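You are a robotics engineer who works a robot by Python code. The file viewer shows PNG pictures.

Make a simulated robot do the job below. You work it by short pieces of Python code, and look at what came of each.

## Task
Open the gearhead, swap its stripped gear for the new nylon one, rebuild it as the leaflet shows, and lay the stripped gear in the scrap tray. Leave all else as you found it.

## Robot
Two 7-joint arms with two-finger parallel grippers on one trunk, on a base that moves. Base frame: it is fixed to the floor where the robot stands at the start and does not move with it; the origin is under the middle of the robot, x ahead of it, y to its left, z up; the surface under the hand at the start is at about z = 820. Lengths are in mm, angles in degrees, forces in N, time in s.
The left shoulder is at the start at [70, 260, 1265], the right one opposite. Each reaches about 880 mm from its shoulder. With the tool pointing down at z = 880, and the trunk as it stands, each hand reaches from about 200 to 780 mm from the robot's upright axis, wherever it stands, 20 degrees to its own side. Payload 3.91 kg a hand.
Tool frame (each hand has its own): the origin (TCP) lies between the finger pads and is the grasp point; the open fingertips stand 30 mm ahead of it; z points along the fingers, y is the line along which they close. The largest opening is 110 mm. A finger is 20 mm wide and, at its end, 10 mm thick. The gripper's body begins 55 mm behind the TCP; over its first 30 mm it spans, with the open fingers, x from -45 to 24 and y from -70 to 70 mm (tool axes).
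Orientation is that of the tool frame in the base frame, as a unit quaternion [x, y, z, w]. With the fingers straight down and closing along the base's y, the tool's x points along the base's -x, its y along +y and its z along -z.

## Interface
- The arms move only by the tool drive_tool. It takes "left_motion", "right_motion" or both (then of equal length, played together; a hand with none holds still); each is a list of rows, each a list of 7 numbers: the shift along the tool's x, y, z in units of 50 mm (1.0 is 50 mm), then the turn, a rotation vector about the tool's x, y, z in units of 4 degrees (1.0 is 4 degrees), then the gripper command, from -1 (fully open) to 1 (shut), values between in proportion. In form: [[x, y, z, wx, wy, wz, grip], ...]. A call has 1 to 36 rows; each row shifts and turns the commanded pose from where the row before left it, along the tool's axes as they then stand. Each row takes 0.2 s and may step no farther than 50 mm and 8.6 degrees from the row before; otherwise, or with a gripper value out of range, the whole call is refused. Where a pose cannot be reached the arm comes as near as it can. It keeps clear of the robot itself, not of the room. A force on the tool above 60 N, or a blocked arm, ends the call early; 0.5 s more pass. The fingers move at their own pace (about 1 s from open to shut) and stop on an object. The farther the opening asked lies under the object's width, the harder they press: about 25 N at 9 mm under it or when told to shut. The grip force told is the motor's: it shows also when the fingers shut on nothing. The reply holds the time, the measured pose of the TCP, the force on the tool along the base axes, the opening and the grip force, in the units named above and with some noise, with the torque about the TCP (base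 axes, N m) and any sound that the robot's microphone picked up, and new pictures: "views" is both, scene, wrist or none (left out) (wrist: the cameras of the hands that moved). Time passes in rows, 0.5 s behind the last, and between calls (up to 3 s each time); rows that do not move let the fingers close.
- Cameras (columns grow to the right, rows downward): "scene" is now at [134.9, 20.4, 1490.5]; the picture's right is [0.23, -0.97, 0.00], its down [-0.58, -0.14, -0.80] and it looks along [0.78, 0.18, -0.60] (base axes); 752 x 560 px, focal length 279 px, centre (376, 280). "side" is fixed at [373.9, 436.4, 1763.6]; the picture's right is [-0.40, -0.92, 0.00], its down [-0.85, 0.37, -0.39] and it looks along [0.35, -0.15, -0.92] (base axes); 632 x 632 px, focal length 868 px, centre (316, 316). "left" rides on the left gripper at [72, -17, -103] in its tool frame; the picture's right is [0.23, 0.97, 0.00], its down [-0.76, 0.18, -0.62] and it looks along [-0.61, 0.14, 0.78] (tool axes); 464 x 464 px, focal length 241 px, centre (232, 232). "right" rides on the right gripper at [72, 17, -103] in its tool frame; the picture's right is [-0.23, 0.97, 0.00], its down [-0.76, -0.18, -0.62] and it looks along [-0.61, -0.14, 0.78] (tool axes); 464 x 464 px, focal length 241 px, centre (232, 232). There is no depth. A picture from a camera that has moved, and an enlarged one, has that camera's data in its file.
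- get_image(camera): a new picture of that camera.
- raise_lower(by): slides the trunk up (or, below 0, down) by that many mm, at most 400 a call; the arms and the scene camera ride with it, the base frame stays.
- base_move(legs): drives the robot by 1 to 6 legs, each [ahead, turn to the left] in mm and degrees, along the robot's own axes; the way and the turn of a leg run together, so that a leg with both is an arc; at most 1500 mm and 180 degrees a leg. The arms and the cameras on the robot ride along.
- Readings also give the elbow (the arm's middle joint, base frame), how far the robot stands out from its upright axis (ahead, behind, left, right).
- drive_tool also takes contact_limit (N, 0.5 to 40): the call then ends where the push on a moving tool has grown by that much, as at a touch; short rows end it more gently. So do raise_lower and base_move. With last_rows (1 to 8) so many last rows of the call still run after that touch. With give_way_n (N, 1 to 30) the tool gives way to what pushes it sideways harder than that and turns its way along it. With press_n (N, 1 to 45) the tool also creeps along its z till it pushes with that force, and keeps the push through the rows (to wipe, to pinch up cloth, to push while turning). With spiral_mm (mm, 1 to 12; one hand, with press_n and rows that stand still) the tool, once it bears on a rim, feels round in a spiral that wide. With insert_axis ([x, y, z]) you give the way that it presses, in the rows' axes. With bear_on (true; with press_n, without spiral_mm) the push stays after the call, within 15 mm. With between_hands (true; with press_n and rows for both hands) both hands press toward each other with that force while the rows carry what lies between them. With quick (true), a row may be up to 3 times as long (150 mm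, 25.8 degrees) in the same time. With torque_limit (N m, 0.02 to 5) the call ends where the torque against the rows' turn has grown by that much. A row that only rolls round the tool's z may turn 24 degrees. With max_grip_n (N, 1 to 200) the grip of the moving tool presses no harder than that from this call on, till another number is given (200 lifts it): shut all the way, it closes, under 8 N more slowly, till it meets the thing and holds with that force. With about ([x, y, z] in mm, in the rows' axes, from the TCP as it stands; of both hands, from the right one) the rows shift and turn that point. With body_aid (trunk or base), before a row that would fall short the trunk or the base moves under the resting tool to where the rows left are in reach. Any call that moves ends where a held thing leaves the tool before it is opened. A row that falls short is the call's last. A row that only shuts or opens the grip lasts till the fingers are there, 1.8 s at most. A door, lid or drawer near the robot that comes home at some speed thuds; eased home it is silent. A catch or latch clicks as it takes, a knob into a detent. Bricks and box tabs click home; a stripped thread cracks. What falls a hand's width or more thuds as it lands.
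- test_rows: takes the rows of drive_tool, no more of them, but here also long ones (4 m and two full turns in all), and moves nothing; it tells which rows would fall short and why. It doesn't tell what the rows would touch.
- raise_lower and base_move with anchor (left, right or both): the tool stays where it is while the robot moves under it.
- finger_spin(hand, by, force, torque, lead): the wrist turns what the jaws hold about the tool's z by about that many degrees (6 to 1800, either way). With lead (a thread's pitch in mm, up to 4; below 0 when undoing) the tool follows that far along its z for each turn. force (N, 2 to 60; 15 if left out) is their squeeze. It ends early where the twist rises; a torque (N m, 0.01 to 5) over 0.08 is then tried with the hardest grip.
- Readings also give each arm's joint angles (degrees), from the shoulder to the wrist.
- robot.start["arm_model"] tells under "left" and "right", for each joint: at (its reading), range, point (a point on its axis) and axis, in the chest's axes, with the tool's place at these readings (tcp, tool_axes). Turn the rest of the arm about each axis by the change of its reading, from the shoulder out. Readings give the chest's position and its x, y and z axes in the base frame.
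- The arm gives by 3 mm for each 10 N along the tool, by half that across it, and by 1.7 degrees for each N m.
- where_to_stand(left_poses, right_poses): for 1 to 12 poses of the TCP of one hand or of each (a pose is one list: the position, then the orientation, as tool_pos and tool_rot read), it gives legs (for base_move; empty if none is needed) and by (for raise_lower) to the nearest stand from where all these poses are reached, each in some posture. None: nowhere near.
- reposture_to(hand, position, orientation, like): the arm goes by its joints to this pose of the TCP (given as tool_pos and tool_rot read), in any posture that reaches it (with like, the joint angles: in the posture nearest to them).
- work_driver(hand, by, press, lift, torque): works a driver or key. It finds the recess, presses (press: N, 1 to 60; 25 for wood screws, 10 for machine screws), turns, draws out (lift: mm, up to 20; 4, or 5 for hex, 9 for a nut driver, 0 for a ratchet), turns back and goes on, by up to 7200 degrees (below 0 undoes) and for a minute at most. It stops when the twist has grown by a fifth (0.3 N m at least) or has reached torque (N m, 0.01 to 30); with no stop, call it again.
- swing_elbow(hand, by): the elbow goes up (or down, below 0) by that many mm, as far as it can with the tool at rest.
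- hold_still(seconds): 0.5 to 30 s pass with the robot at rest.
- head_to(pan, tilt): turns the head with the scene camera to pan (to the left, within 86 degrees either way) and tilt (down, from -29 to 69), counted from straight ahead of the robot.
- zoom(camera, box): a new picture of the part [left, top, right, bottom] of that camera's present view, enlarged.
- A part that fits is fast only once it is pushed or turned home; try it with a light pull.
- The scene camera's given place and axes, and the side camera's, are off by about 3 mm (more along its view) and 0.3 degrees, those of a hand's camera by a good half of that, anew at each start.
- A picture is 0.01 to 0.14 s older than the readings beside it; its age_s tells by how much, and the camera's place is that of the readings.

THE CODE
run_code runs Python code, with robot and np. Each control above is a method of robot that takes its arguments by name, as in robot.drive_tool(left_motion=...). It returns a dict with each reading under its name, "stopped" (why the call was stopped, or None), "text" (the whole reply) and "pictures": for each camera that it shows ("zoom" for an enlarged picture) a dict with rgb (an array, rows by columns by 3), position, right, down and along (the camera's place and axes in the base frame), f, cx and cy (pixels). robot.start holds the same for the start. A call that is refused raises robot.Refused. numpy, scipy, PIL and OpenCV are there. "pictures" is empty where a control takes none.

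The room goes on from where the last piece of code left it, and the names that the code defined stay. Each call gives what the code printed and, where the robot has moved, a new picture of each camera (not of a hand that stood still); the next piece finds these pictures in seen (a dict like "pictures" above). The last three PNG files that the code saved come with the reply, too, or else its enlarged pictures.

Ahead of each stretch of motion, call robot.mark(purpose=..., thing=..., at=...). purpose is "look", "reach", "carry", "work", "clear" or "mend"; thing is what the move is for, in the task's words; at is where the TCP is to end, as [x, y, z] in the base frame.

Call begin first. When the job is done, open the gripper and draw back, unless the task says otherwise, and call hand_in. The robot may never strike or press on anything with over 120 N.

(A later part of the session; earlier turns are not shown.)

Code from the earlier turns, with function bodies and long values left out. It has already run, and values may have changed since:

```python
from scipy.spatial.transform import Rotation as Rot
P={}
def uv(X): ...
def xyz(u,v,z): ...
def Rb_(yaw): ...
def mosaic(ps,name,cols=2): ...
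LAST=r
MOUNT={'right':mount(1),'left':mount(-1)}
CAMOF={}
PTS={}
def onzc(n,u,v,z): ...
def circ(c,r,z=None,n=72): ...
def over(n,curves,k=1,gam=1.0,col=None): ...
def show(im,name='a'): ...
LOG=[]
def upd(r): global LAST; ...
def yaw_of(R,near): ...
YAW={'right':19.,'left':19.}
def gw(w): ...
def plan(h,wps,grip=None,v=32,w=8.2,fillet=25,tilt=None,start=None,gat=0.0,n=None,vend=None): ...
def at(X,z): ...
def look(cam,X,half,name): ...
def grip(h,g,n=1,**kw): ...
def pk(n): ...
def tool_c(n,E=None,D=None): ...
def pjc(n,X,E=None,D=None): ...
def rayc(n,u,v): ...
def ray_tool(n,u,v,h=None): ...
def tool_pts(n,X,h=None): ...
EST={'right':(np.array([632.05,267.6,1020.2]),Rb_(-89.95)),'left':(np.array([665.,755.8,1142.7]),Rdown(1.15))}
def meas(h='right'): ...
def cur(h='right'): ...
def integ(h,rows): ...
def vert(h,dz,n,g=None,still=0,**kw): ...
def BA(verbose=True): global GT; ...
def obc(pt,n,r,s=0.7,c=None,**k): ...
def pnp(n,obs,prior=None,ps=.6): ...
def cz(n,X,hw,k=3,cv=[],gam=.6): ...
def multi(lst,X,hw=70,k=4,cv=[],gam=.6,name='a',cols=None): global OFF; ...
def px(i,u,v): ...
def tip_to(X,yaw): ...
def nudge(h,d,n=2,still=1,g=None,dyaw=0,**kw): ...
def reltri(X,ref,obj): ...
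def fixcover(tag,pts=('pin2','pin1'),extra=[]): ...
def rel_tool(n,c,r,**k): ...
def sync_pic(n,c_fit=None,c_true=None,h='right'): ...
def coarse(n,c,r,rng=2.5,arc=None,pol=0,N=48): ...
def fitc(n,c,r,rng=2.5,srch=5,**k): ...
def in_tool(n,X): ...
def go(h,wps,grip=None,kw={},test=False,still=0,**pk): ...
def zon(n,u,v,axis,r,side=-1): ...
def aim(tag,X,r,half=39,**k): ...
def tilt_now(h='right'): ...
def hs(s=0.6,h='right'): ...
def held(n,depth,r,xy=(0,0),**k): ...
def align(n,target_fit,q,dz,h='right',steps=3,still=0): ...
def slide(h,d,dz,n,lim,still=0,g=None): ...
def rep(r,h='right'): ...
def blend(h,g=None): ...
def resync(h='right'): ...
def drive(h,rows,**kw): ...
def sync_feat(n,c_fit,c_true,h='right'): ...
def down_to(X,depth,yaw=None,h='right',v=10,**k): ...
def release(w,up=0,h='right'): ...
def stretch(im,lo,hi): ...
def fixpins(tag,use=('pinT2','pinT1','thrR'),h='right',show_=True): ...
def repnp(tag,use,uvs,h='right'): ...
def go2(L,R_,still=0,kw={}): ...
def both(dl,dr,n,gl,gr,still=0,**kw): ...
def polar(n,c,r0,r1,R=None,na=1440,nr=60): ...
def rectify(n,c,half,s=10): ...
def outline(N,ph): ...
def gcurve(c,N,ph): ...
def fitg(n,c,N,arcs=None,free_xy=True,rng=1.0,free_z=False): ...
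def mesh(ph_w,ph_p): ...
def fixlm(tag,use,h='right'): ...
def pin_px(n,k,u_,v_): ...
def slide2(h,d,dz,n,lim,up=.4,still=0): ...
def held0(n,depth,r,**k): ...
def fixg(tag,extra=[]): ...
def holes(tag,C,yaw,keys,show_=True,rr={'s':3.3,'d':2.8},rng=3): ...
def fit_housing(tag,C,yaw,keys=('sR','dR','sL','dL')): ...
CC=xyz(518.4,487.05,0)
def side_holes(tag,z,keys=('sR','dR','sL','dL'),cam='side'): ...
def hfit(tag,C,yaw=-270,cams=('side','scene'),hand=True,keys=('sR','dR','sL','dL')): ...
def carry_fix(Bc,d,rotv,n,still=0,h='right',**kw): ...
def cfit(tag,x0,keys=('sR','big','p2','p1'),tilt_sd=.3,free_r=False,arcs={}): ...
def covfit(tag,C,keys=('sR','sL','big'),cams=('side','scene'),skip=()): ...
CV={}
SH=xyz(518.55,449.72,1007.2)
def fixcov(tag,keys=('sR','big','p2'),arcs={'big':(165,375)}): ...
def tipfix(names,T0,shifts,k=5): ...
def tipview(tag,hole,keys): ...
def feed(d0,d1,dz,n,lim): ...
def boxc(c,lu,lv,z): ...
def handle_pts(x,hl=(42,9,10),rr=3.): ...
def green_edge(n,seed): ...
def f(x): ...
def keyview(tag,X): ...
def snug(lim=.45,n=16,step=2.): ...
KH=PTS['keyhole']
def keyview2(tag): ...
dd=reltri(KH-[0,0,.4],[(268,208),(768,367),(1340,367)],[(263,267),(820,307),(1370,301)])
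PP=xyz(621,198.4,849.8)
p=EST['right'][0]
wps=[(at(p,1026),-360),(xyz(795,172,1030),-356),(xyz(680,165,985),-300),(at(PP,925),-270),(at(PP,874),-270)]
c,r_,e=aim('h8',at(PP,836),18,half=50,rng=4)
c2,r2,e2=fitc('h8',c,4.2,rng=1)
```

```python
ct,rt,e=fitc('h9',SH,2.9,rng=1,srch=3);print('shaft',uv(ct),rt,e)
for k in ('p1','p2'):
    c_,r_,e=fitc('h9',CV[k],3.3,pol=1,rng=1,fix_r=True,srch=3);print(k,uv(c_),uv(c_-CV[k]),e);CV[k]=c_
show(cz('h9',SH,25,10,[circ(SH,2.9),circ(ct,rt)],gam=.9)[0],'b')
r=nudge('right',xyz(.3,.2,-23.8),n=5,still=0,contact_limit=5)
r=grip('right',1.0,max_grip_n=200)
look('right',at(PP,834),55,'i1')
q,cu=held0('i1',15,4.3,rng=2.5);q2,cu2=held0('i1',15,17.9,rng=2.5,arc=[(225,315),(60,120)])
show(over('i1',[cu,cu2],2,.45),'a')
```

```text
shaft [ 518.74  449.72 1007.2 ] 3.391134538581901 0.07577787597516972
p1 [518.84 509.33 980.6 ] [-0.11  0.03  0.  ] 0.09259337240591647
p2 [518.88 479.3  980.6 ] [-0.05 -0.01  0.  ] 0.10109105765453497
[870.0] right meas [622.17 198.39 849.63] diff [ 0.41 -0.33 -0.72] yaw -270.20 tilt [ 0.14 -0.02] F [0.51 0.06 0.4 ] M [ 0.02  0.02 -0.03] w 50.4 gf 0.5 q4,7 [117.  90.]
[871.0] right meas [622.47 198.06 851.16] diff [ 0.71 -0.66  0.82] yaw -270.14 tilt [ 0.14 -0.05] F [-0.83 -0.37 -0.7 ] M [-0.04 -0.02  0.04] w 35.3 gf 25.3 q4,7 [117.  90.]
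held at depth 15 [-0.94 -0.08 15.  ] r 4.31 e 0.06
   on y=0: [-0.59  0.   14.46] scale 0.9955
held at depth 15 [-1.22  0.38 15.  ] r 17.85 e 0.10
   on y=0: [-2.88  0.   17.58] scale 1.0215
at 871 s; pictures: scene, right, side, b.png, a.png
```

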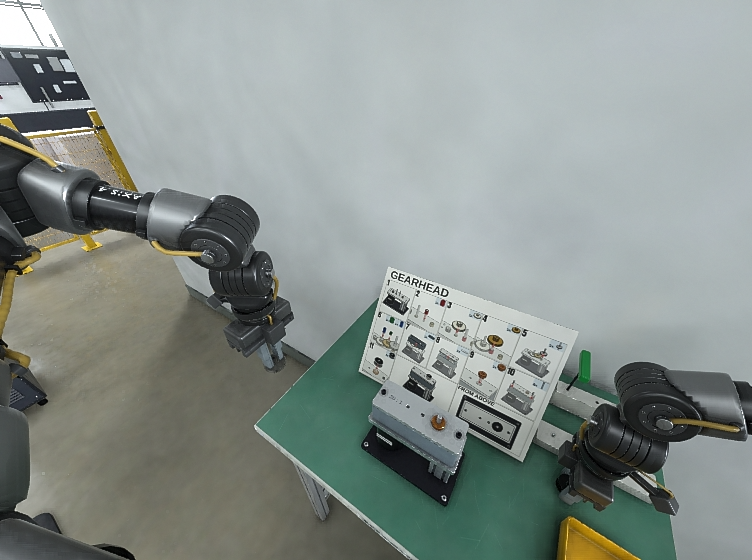

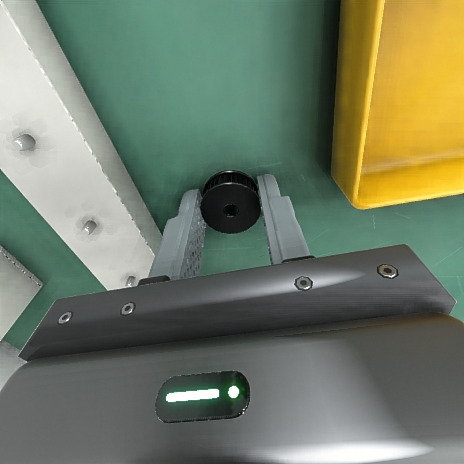

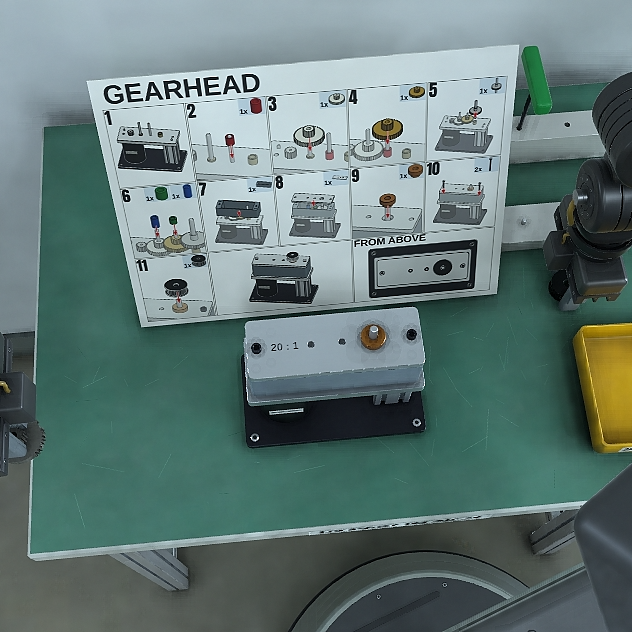

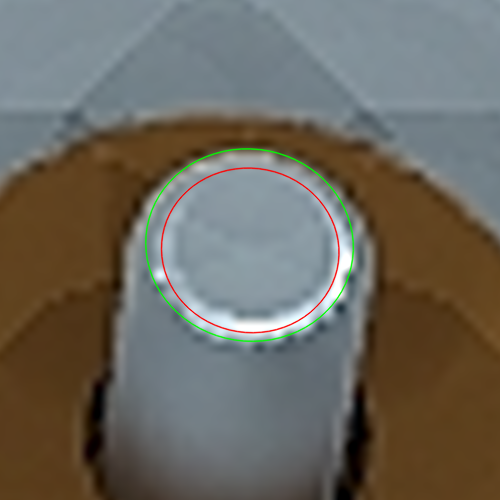

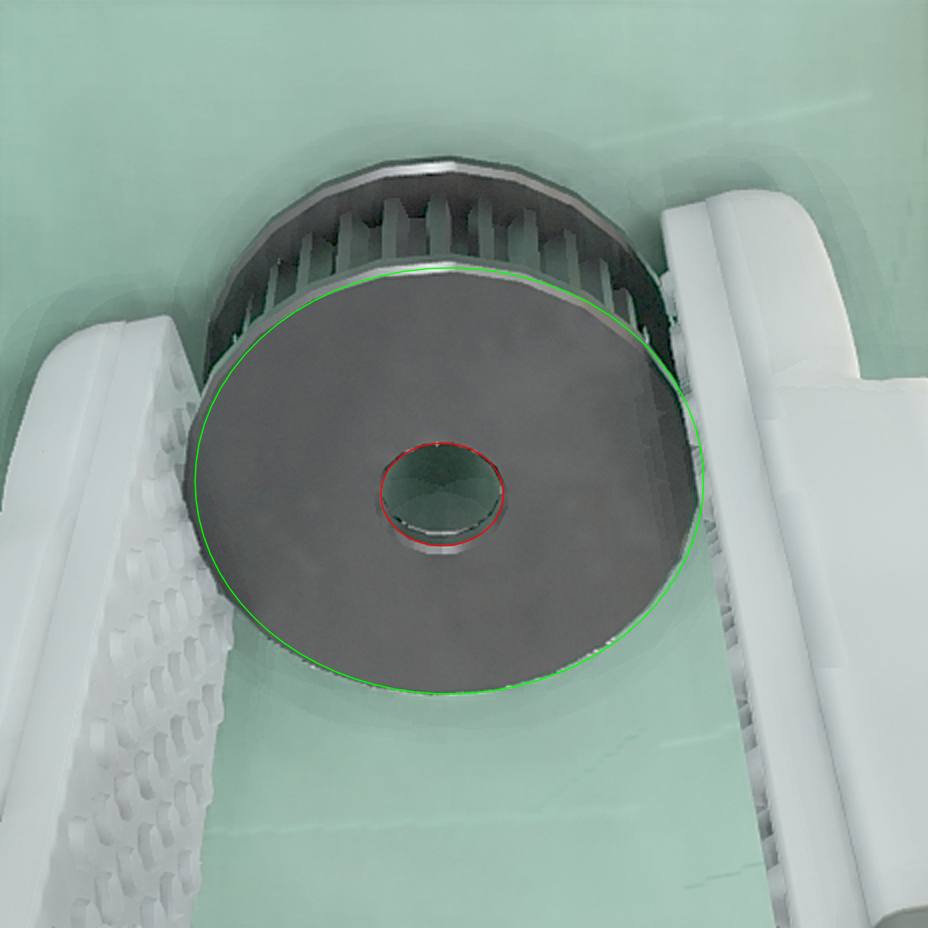

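```python
SH=xyz(518.7,449.72,1007.2);QB=np.array([-.6,0,29.9])
tgt=xyz(518.0,448.5,1049)
robot.mark(purpose='carry',thing='pulley',at=list(map(float,tgt)))
r=vert('right',8,3)
p=EST['right'][0]
r=go('right',[(at(p,920),-270),(xyz(575,290,1025),-270),(xyz(522,405,1060),-270),(tgt,-270)],fillet=[25,50,25],v=26,still=3)
def fixscr(tag):
    n=tag+'R';X=PTS['scrR']-[0,0,.4];look('right',X,39,n);c,r_,e=fitc(n,X,4.85,rng=3,fix_r=True,arc=(10,170));print(' scrR',uv(c-X),e);obs=[(X,n,*pjc(n,c))];ims=[(n,X,4.85)]
    n=tag+'p1';X=CV['p1'];look('right',X,39,n);c,r_,e=fitc(n,X,3.3,pol=1,rng=3,fix_r=True);print(' p1',uv(c-X),e);ims.append((n,X,3.3))
    if e<.06: obs.append((X,n,*pjc(n,c)))
    n=tag+'L';X=PTS['scrL']-[0,0,.4];look('right',X,39,n);ims.append((n,X,4.85))
    t,R=pnp(obs[0][1],obs,prior=(EST['right'][0]+np.array(LAST['right_tool_pos']))/2,ps=.6)
    mosaic([cz(n,X,90,2,[circ(X,r)],gam=.7)[0] for n,X,r in ims],'c.png',len(ims));EST['right']=(t,EST['right'][1]);return t,R
t,R=fixscr('i2')
look('right',tool_pts('i2R',[0,0,25])[0],55,'i3');q,cu=held0('i3',14.6,4.3,rng=2.5)
show(over('i3',[cu,circ(SH,2.9),circ(at(SH,987.5),12)],2,.45),'a')
B=t+R@QB;d=SH-B;print(uv(B),uv(d))
```

```text
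[871.9] right meas [622.68 199.38 859.84] diff [0.92 0.66 1.49] yaw -270.22 tilt [ 0.16 -0.14] F [-0.91  1.18  0.2 ] M [-0.04  0.01 -0.01] w 35.3 gf 25.9 q4,7 [118.  90.]
[876.0] right meas [ 518.66  449.67 1048.49] diff [ 0.13  0.23 -0.1 ] yaw -270.21 tilt [ 0.17 -0.07] F [ 0.19  0.06 -0.1 ] M [ 0.01 -0.01 -0.02] w 35.3 gf 24.6 q4,7 [119. 134.]
 scrR [ 0.46 -0.75  0.  ] 0.0030376772536397922
 p1 [ 0.61 -0.28  0.  ] 0.04640120776609358
pnp d [-0.11  0.9  -0.37 -0.01  0.02  0.03] res [-0.1  0.8  0.2 -1.2] tool uv [ 518.5   450.08 1047.68]
held at depth 14.6 [-0.7  -0.11 14.6 ] r 4.29 e 0.04
   on y=0: [-0.23  0.   13.88] scale 0.9939
[ 518.52  450.78 1017.78] [  0.18  -1.06 -10.58]
at 876 s; pictures: scene, right, side, c.png, a.png
```

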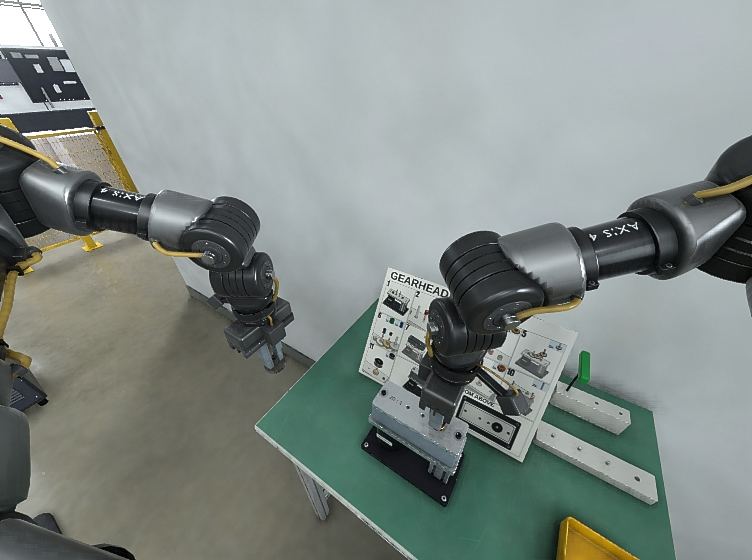

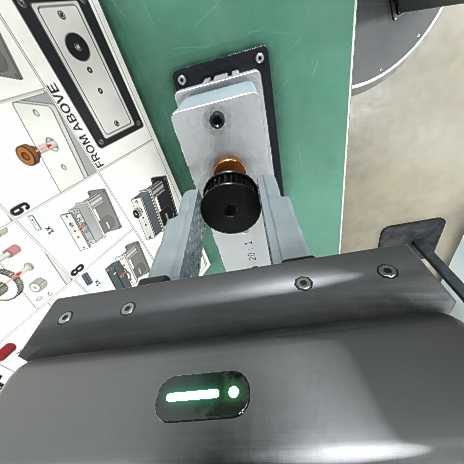

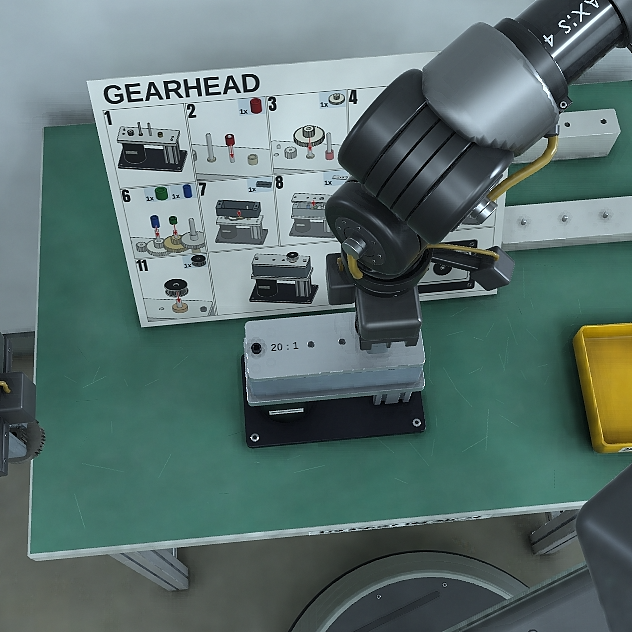

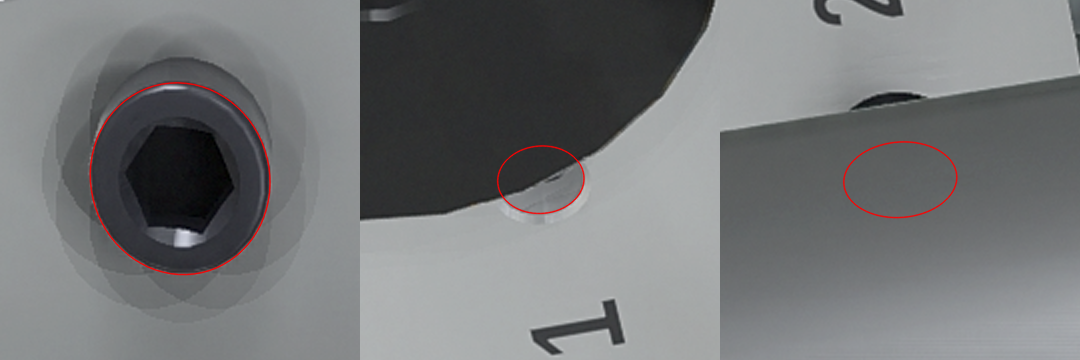

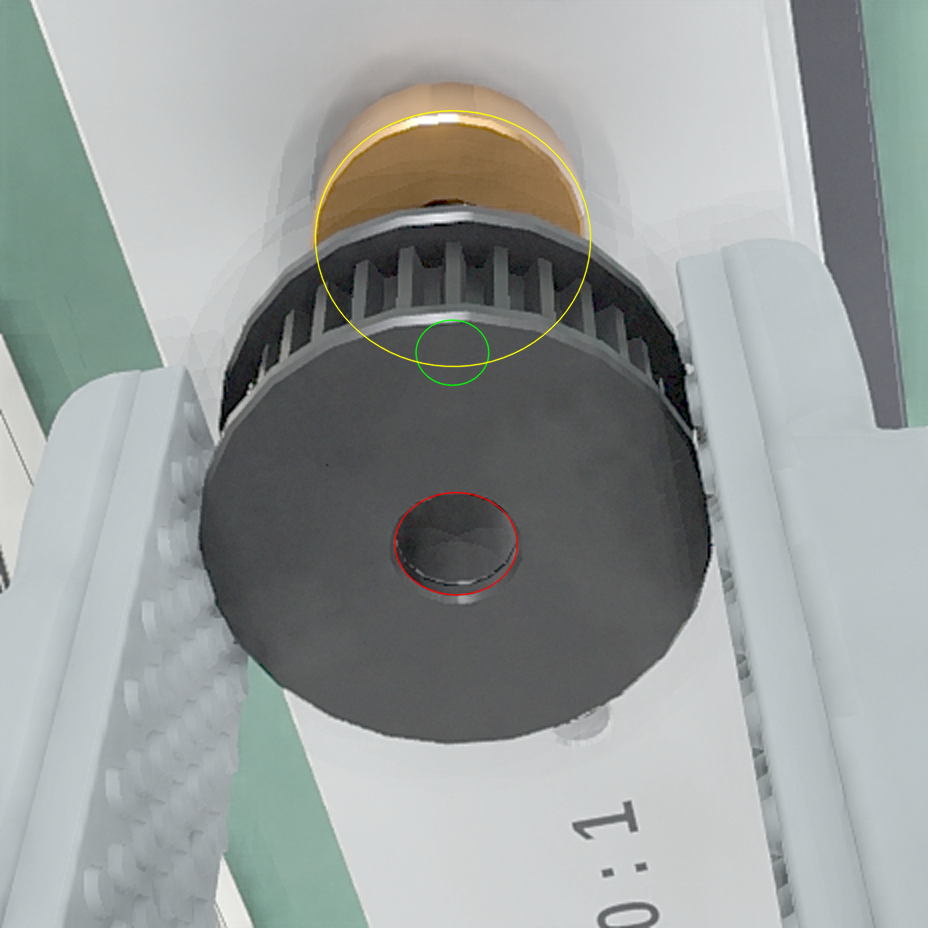

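```python
QB=np.array([-.5,-.05,29.9])
robot.mark(purpose='carry',thing='pulley onto the shaft',at=list(map(float,at(SH,1021))))
r=nudge('right',xyz(.05,-.85,-8.6),n=3,still=2)
def fixscr2(tag):
    n=tag+'R';X=PTS['scrR']-[0,0,.4];look('right',X,39,n);c,r_,e=fitc(n,X,4.85,rng=3,fix_r=True,arc=(10,170));print(' scrR',uv(c-X),e);obs=[(X,n,*pjc(n,c))];ims=[(n,X,4.85)]
    t,R=pnp(obs[0][1],obs,prior=(EST['right'][0]+np.array(LAST['right_tool_pos']))/2,ps=.6);EST['right']=(t,EST['right'][1])
    look('right',tool_pts(n,[0,0,35])[0],55,tag+'v');show(over(tag+'v',[circ(tool_pts(n,QB)[0],4.3),circ(SH,2.9),circ(at(SH,987.5),12)],2,.45),'a')
    B=t+R@QB;d=SH-B;print(uv(B),uv(d));return d
d=fixscr2('i4')
```

```text
[877.1] right meas [ 518.96  448.9  1039.95] diff [ 0.41 -0.33  0.87] yaw -270.21 tilt [ 0.19 -0.07] F [-0.22  0.03 -0.2 ] M [-0.03  0.   -0.02] w 35.3 gf 24.7 q4,7 [119. 134.]
 scrR [0.28 0.34 0.  ] 0.023552679039302138
pnp d [-0.27 -0.1  -0.44 -0.01  0.01  0.  ] res [-0.1 -0.1] tool uv [ 519.06  448.62 1039.64]
[ 519.13  449.24 1009.75] [-0.43  0.48 -2.55]
at 877 s; pictures: scene, right, side, a.png
```

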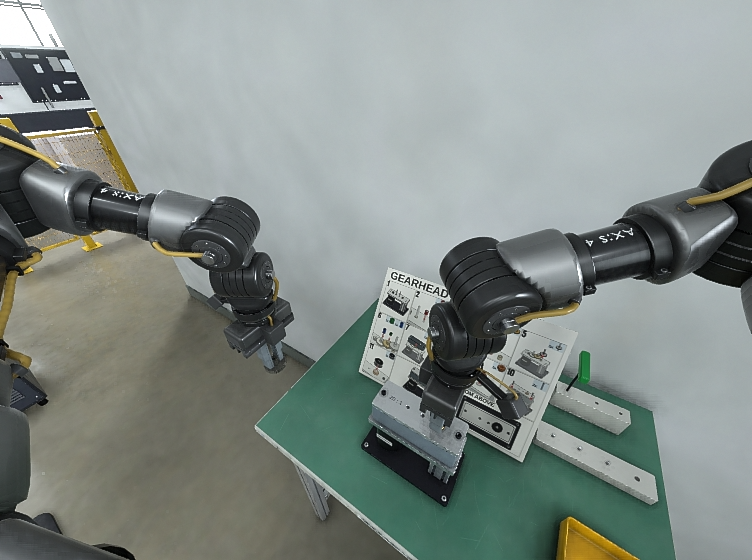

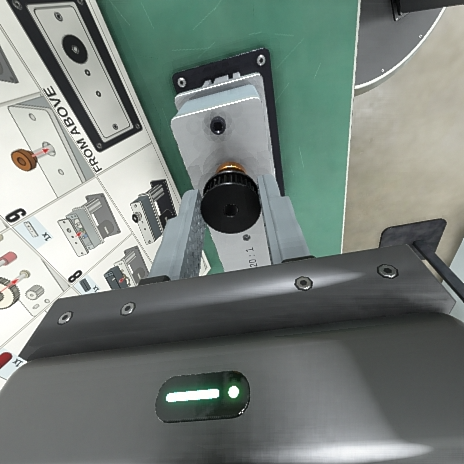

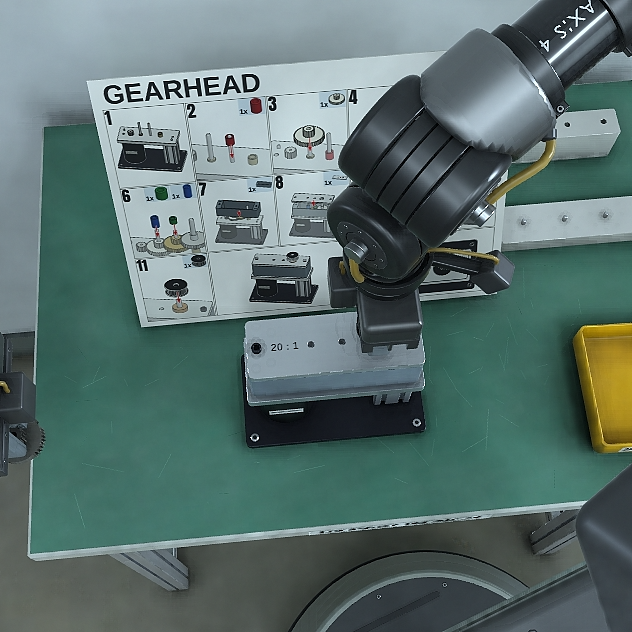

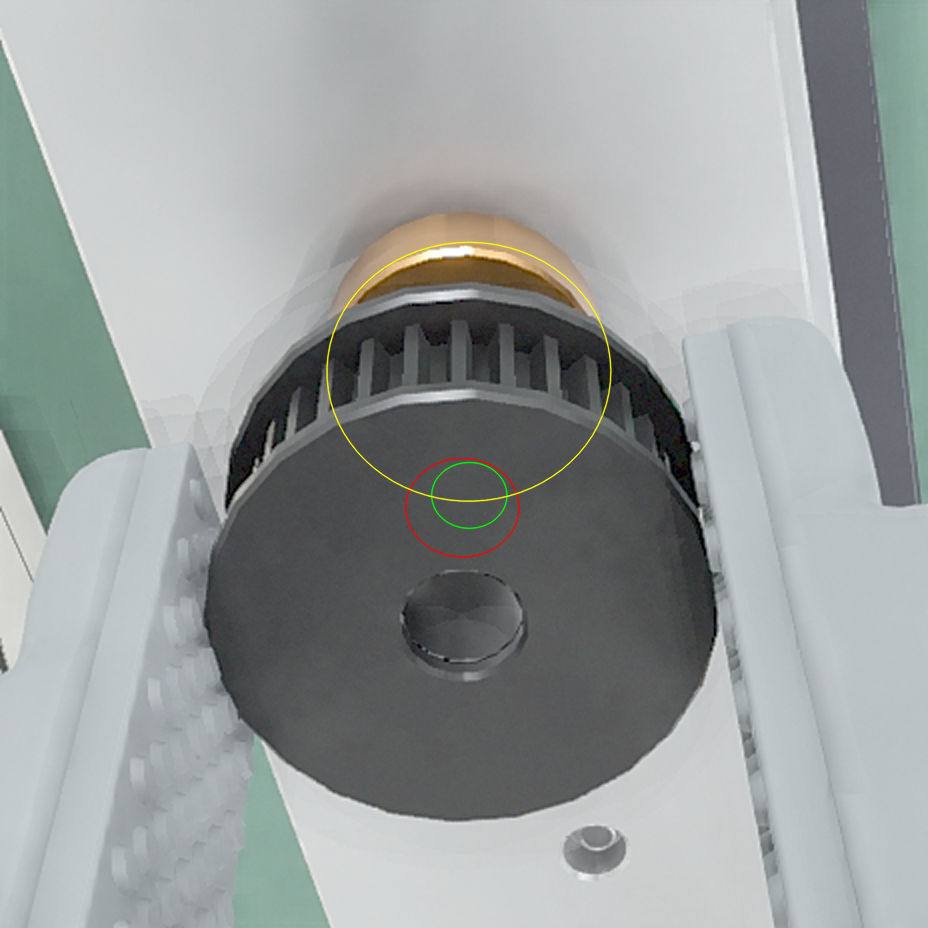

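```python
r=feed(xyz(-.3,.55,0),xyz(0,0,0),-20.5,10,6)
```

```text
[879.7] right meas [ 518.99  449.14 1021.4 ] diff [ 0.22 -0.04  2.26] yaw -270.23 tilt [ 0.11 -0.08] F [-0.32 -0.31  4.  ] M [-0.02 -0.02  0.  ] w 35.3 gf 25.1 q4,7 [118. 134.]
   >>  ['heard: snap']
at 880 s; pictures: scene, right, side
```

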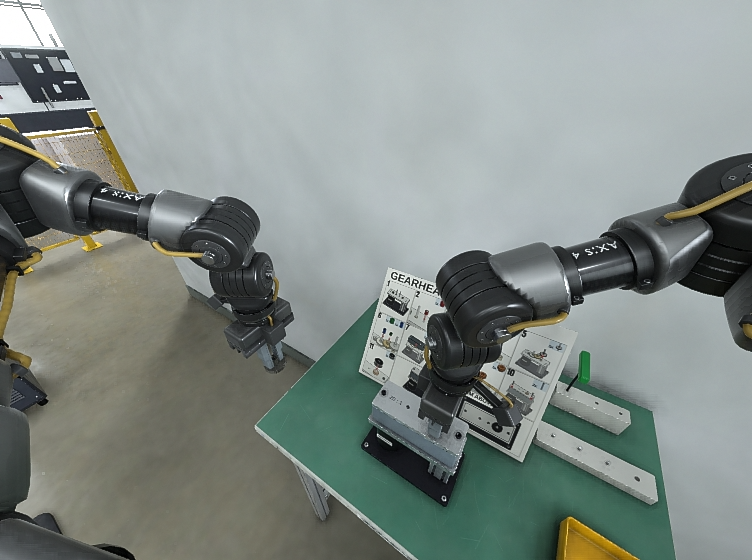

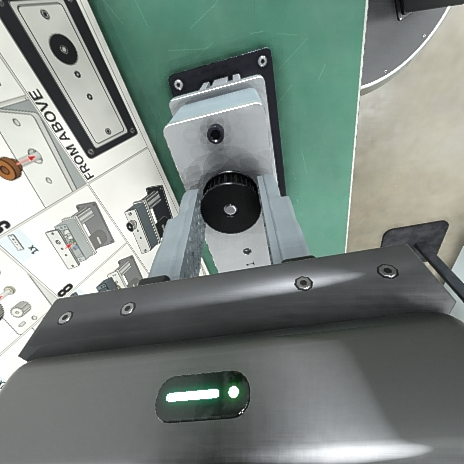

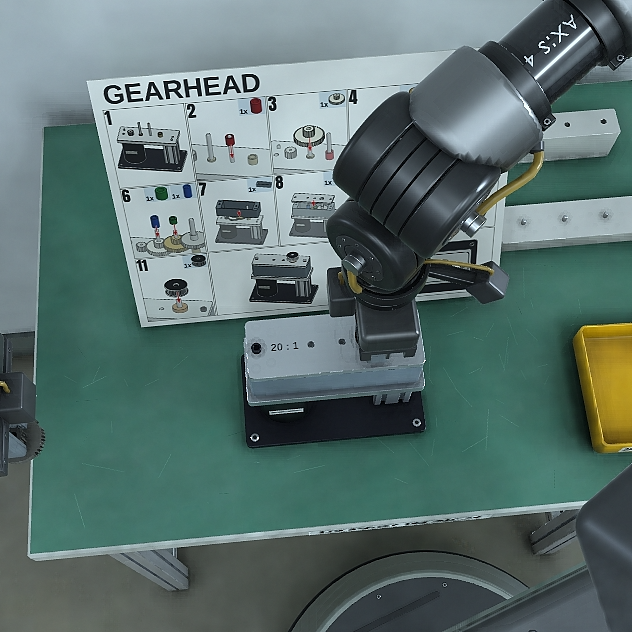

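```python
look('right',at(SH,1005),39,'i5')
robot.mark(purpose='work',thing='pulley (light pull to check)',at=list(map(float,at(SH,1023))))
r=vert('right',3.6,4,still=3);print(r.get('right_mean force'))
look('right',at(SH,1005),39,'i6')
mosaic([over('i5',[],2,.6),over('i6',[],2,.6)],'a.png')
print([L['text'][-300:] for L in LOG if 18<L['clock']<19])
```

```text
[881.2] right meas [ 519.27  448.05 1024.45] diff [ 0.51 -1.12  1.7 ] yaw -270.19 tilt [ 0.36 -0.01] F [-0.78  1.11 -1.4 ] M [0.14 0.08 0.01] w 35.3 gf 24.8 q4,7 [118. 134.]
[-0.89, 1.58, -2.13]
['0.0]\ntrunk travel left (down, up): [-775.0, 165.0]\nrobot x, y, heading: [234.2, 290.6, 1.2]\nstands out: [504.0, 284.0, 620.0, 329.0]\nchest position: [235.0, 289.4, 1265.3]\nchest axes: [[0.9998, 0.021, 0.0001], [-0.021, 0.9998, -0.0001], [-0.0001, 0.0001, 1.0]]\nhead pan, tilt: [13.3, 36.8]\nheard: pop']
at 881 s; pictures: scene, side, a.png
```

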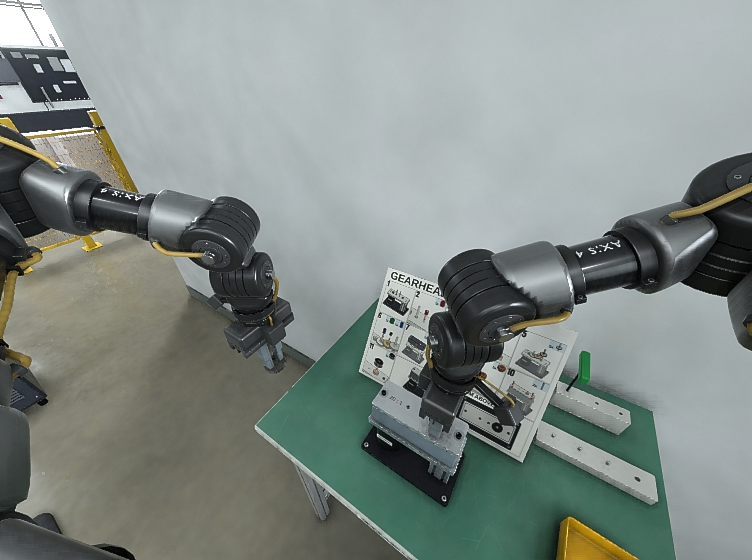

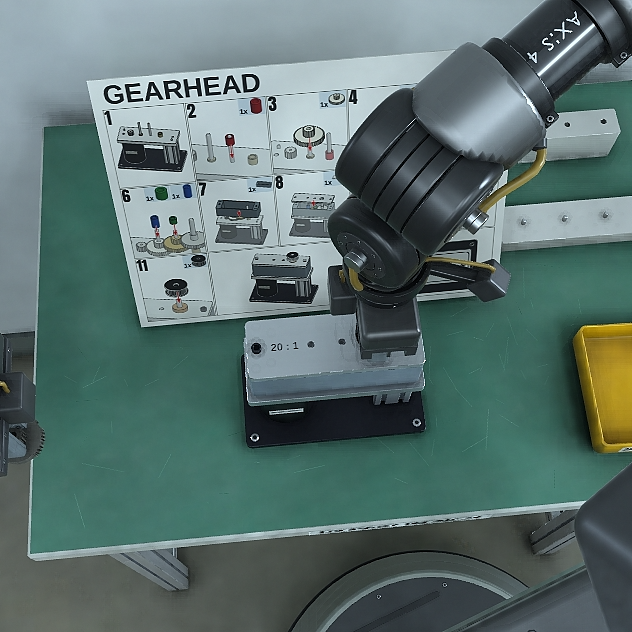

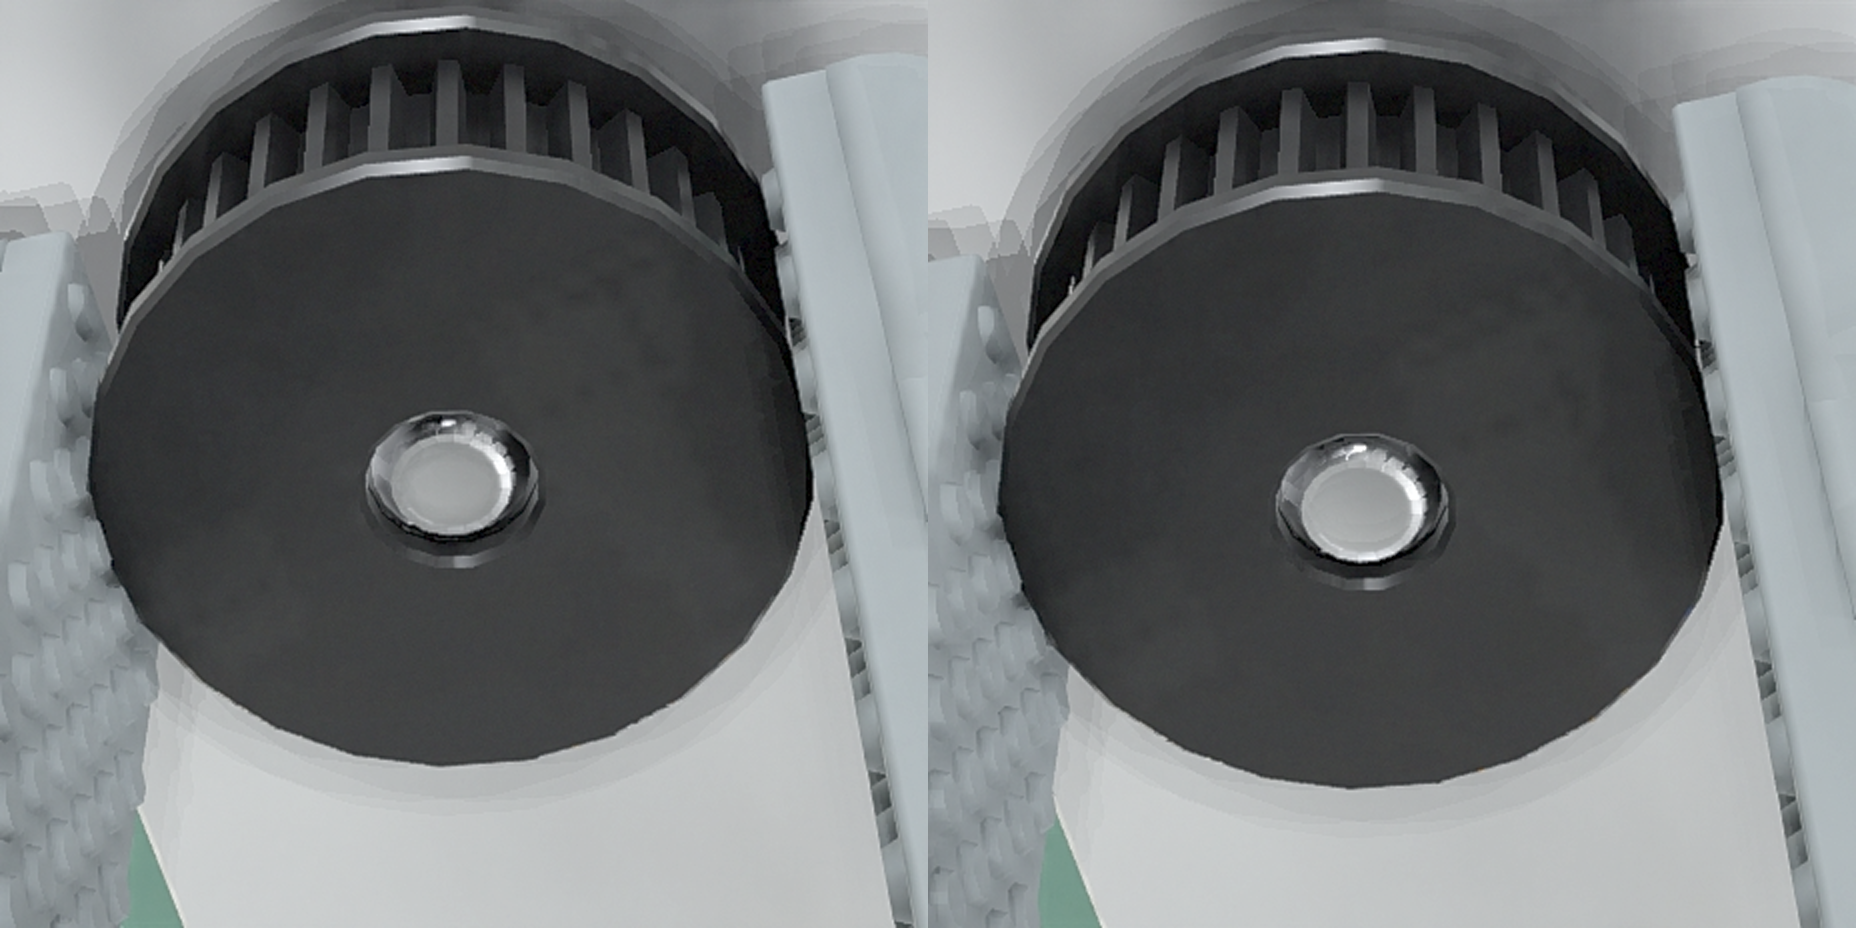

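```python
robot.mark(purpose='clear',thing='pulley',at=list(map(float,at(SH,1021))))
r=vert('right',-3.0,2);release(50)
TR=xyz(490,148,865);B0=np.array([234.2,290.5,0])
for yaw in(-90,-120,-150,-60):
    q=Rb_(yaw).as_quat();w=robot.where_to_stand(left_poses=[[*map(float,TR),*map(float,q)],[*map(float,at(TR,960)),*map(float,q)]]);print(yaw,w['text'][:200].replace('\n',' | '))
```

```text
[882.0] right meas [ 518.93  448.38 1021.56] diff [ 0.17 -0.79  1.82] yaw -270.16 tilt [ 0.26 -0.01] F [-1.88  1.6  -0.2 ] M [0.09 0.07 0.04] w 35.3 gf 24.8 q4,7 [118. 134.]
[882.6] right meas [ 517.9   449.47 1021.44] diff [-0.86  0.3   1.7 ] yaw -270.29 tilt [-0.12 -0.19] F [-0.57  0.13  0.4 ] M [0.02 0.01 0.02] w 50.0 gf 0.0 q4,7 [118. 134.]
-90 legs: [[0.0, 53.1], [-375.0, 0.0], [0.0, -53.1]] | by: 0.0
-120 legs: [[0.0, 53.1], [-375.0, 0.0], [0.0, -53.1]] | by: 0.0
-150 legs: [[0.0, 53.1], [-375.0, 0.0], [0.0, -53.1]] | by: 0.0
-60 legs: [[0.0, 53.1], [-375.0, 0.0], [0.0, -53.1]] | by: 0.0
at 883 s; pictures: scene, right, side
```

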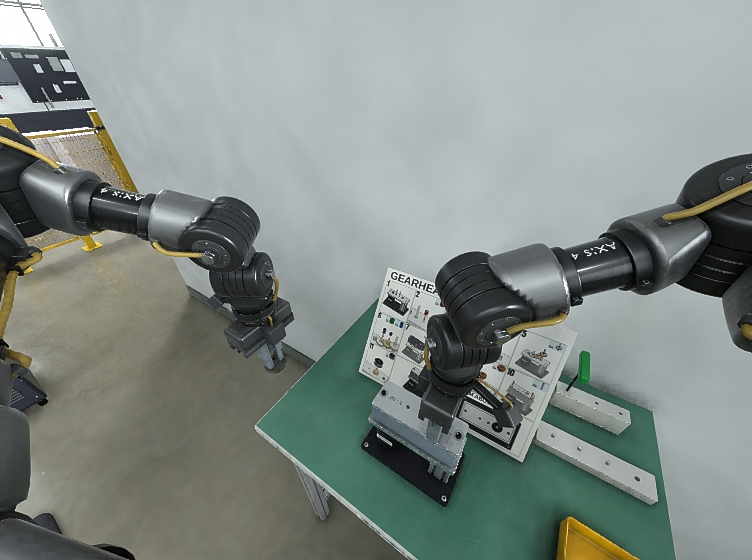

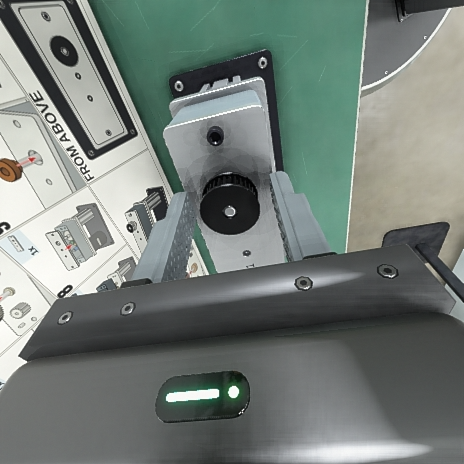

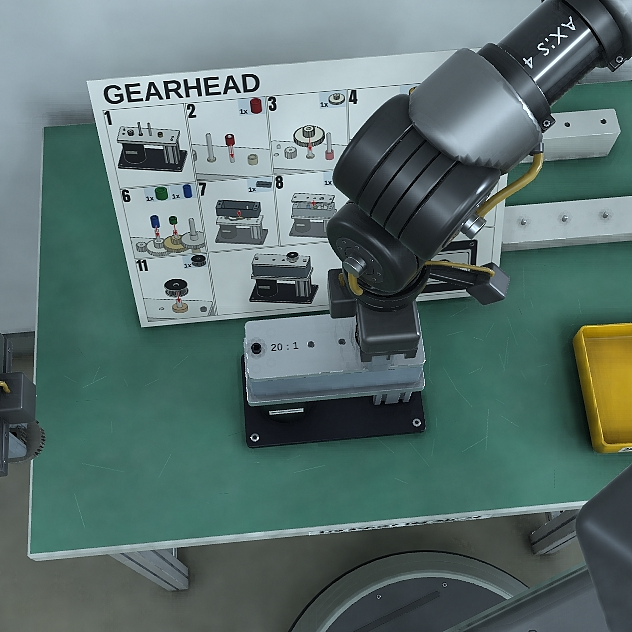

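```python
def unturn(X,a): return B0+Rot.from_euler('z',a,degrees=True).apply(np.array(X)-B0)
pR=EST['right'][0];RW=[(at(pR,1062),-270),(xyz(560,330,1065),-270),(xyz(630,150,1060),-270)]
for a in(30,38,46,55):
    for yaw in(-120,-150):
        Pq=unturn(TR,a)
        LW=[(xyz(490,660,1072),-100),(at(Pq,1075),yaw),(Pq,yaw)]
        n=30;rl=plan('left',LW,None,n=n)[0];rr=plan('right',RW,None,n=12)[0];rr+=[[0,0,0,0,0,0,rr[-1][6]]]*(n-12)
        print(a,yaw,uv(Pq).round(),robot.test_rows(left_motion=rl,right_motion=rr)['text'][:260].replace('\n',' | '))
```

```text
30 -120 [542. 353. 865.] every row is in reach
30 -150 [542. 353. 865.] every row is in reach
38 -120 [538. 410. 865.] every row is in reach
38 -150 [538. 410. 865.] every row is in reach
46 -120 [525. 466. 865.] every row is in reach
46 -150 [525. 466. 865.] every row is in reach
55 -120 [502. 526. 865.] every row is in reach
55 -150 [502. 526. 865.] every row is in reach
at 883 s; pictures: scene, side
```

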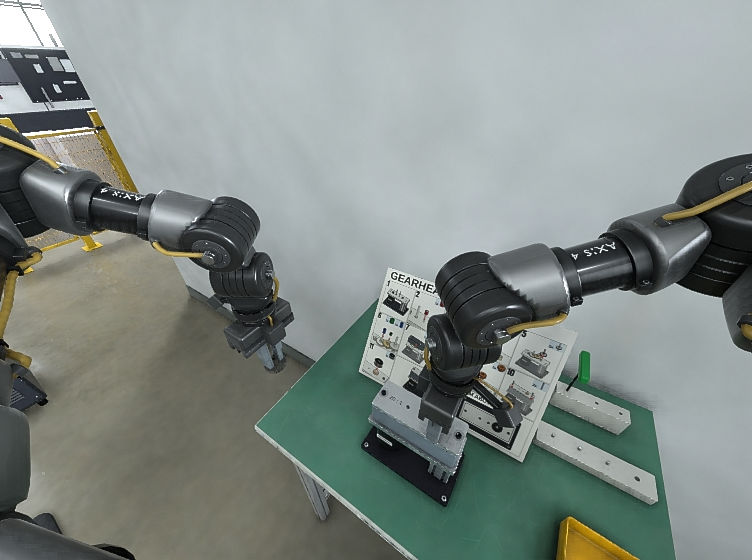

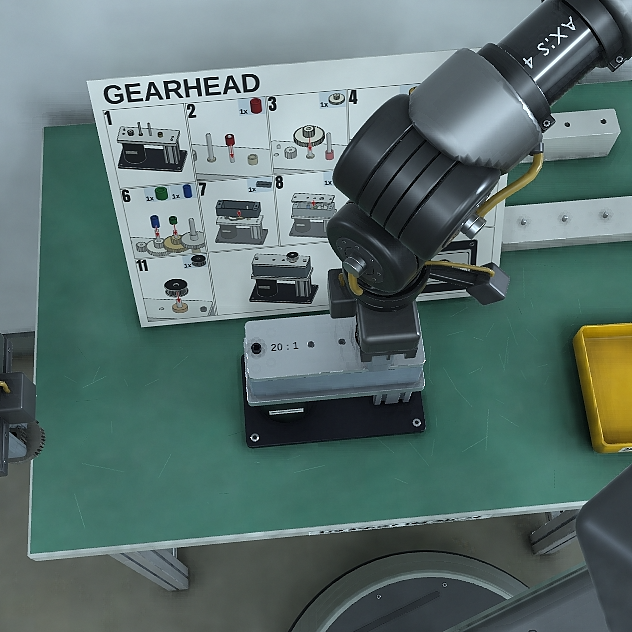

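```python
def ray_hand(tcp,yaw,u_,v_):
    mp,mR=MOUNT['right'];R=Rb_(yaw).as_matrix();o=tcp+R@mp;d=R@mR@np.array([(u_-232)/241,(v_-232)/241,1.]);return o,d
for (tcp,yaw,pts) in((xyz(519.9,413.4,1130),-152,[(412,205),(440,270),(455,190),(380,226)]),(xyz(518.5,449,1021),-270,[(420,232),(460,285)])):
    for q in pts:
        o,d=ray_hand(tcp,yaw,*q);print(q,[uv(o+d*(z-o[2])/d[2]).round() for z in(0,820)])
print(uv(B0),uv(LAST['left_elbow']),uv(LAST['right_elbow']),LAST['stands out'])
show(robot.get_image(camera='left')['pictures']['left']['rgb'],'a')
```

```text
(412, 205) [array([ 118., -811.,    0.]), array([433.,  16., 820.])]
(440, 270) [array([ -313., -1417.,     0.]), array([ 289., -187.,  820.])]
(455, 190) [array([ 267., -979.,    0.]), array([483., -40., 820.])]
(380, 226) [array([ -69., -724.,    0.]), array([370.,  45., 820.])]
(420, 232) [array([-386., 1505.,    0.]), array([262., 682., 820.])]
(460, 285) [array([-787., 2103.,    0.]), array([153., 844., 820.])]
[133.33 348.51   0.  ] [ 288.07  930.89 1394.  ] [ 625.74  255.78 1374.9 ] [508.0, 284.0, 581.0, 326.0]
at 883 s; pictures: a.png
```

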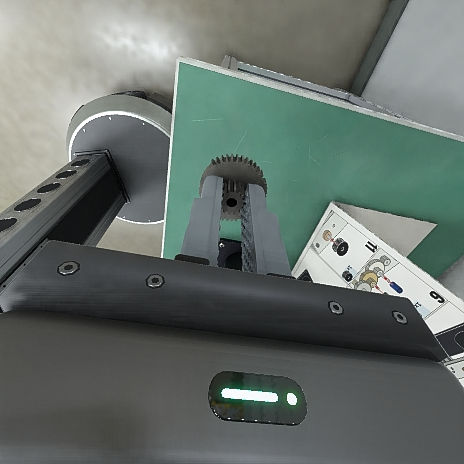

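```python
Pq=unturn(TR,38)
robot.mark(purpose='carry',thing='stripped gear to the scrap tray',at=list(map(float,TR)))
L=([(xyz(480,700,1068),-94),(xyz(525,540,1076),-104),(at(Pq,1072),-112)],None,dict(fillet=40,v=24))
R_=([(at(pR,1064),-270),(xyz(560,330,1066),-270),(xyz(630,150,1060),-270)],None,dict(fillet=[14,50],v=26))
r=go2(L,R_,still=1)
print(uv(r['left_elbow']),uv(r['right_elbow']),r['stands out'])
```

```text
[886.9] left meas [ 538.05  411.12 1069.51] diff [ 0.04  0.21 -0.5 ] yaw -111.73 tilt [0.29 0.03] F [-0.95  0.01 -1.  ] M [-0.01  0.01 -0.01] w 14.0 gf 25.4 q4,7 [101.  73.]
[886.9] right meas [ 629.44  149.83 1060.29] diff [-0.11 -0.03  0.06] yaw -270.09 tilt [ 0.1  -0.03] F [ 0.57 -0.45 -0.4 ] M [-0.06  0.    0.01] w 50.0 gf 0.1 q4,7 [132.  94.]
[ 462.43  625.45 1418.8 ] [ 581.72  -77.06 1382.8 ] [474.0, 284.0, 327.0, 625.0]
at 887 s; pictures: scene, right, left, side
```

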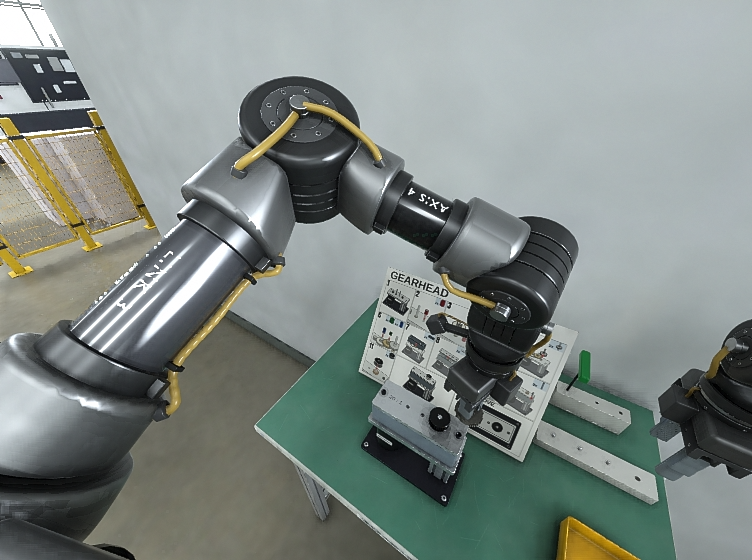

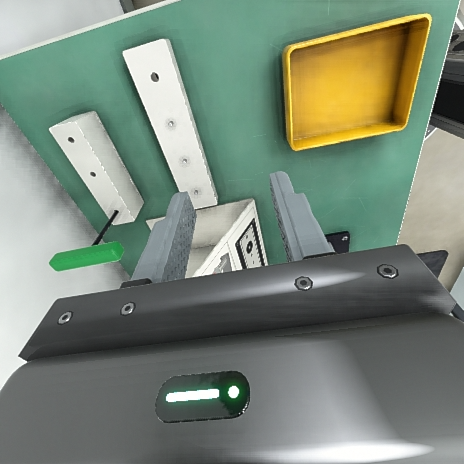

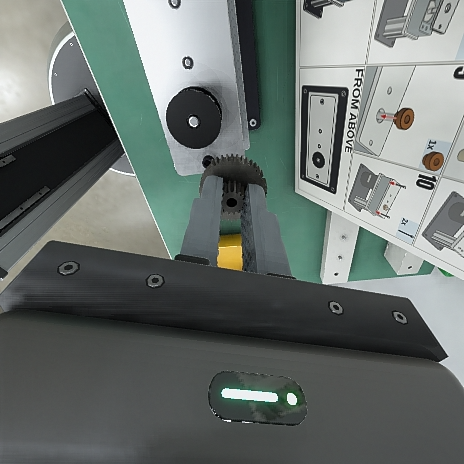

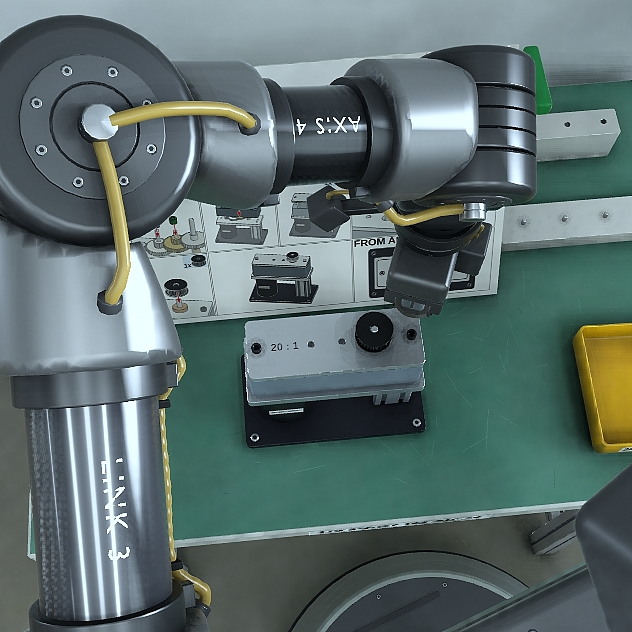

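```python
look('right',at(TR,840),110,'j1');p=robot.get_image(camera='right')['pictures']['right'];P['j2']=p;CAMOF['j2']='right';p['read']=P['j1']['read']
cs=np.array([onzc('j2',u_,v_,853) for u_,v_ in((283,45),(434,12),(407,131),(287,153))]);print([uv(c).round() for c in cs]);TRC=cs.mean(0);print(uv(TRC))
look('side',at(CC,985),110,'j3');show(over('j3',[],2,.9),'a')
r=upd(robot.base_move(legs=[[0,-38]]));print(r['stopped'],r['robot x, y, heading'])
for h,y in(('left',-150),('right',-308)):
    EST[h]=meas(h);YAW[h]=yaw_of(EST[h][1],y);rep(r,h)
print(uv(r['left_elbow']))
```

```text
[array([561.,  90., 853.]), array([417.,  97., 853.]), array([418., 210., 853.]), array([566., 204., 853.])]
[490.61 150.13 853.  ]
None [237.6, 287.8, -37.1]
[889.3] left meas [ 490.61  146.97 1070.4 ] diff [0. 0. 0.] yaw -149.99 tilt [ 0.23 -0.18] F [-0.1  -0.66 -0.3 ] M [-0.03  0.    0.  ] w 14.0 gf 24.9 q4,7 [101.  73.]
[889.3] right meas [ 401.03 -113.66 1060.18] diff [0. 0. 0.] yaw -308.41 tilt [-0.05 -0.05] F [-0.64 -0.63  0.1 ] M [-0.03  0.01 -0.01] w 50.0 gf 0.1 q4,7 [132.  94.]
[ 562.1   360.46 1419.2 ]
at 889 s; pictures: scene, right, left, side, a.png
```

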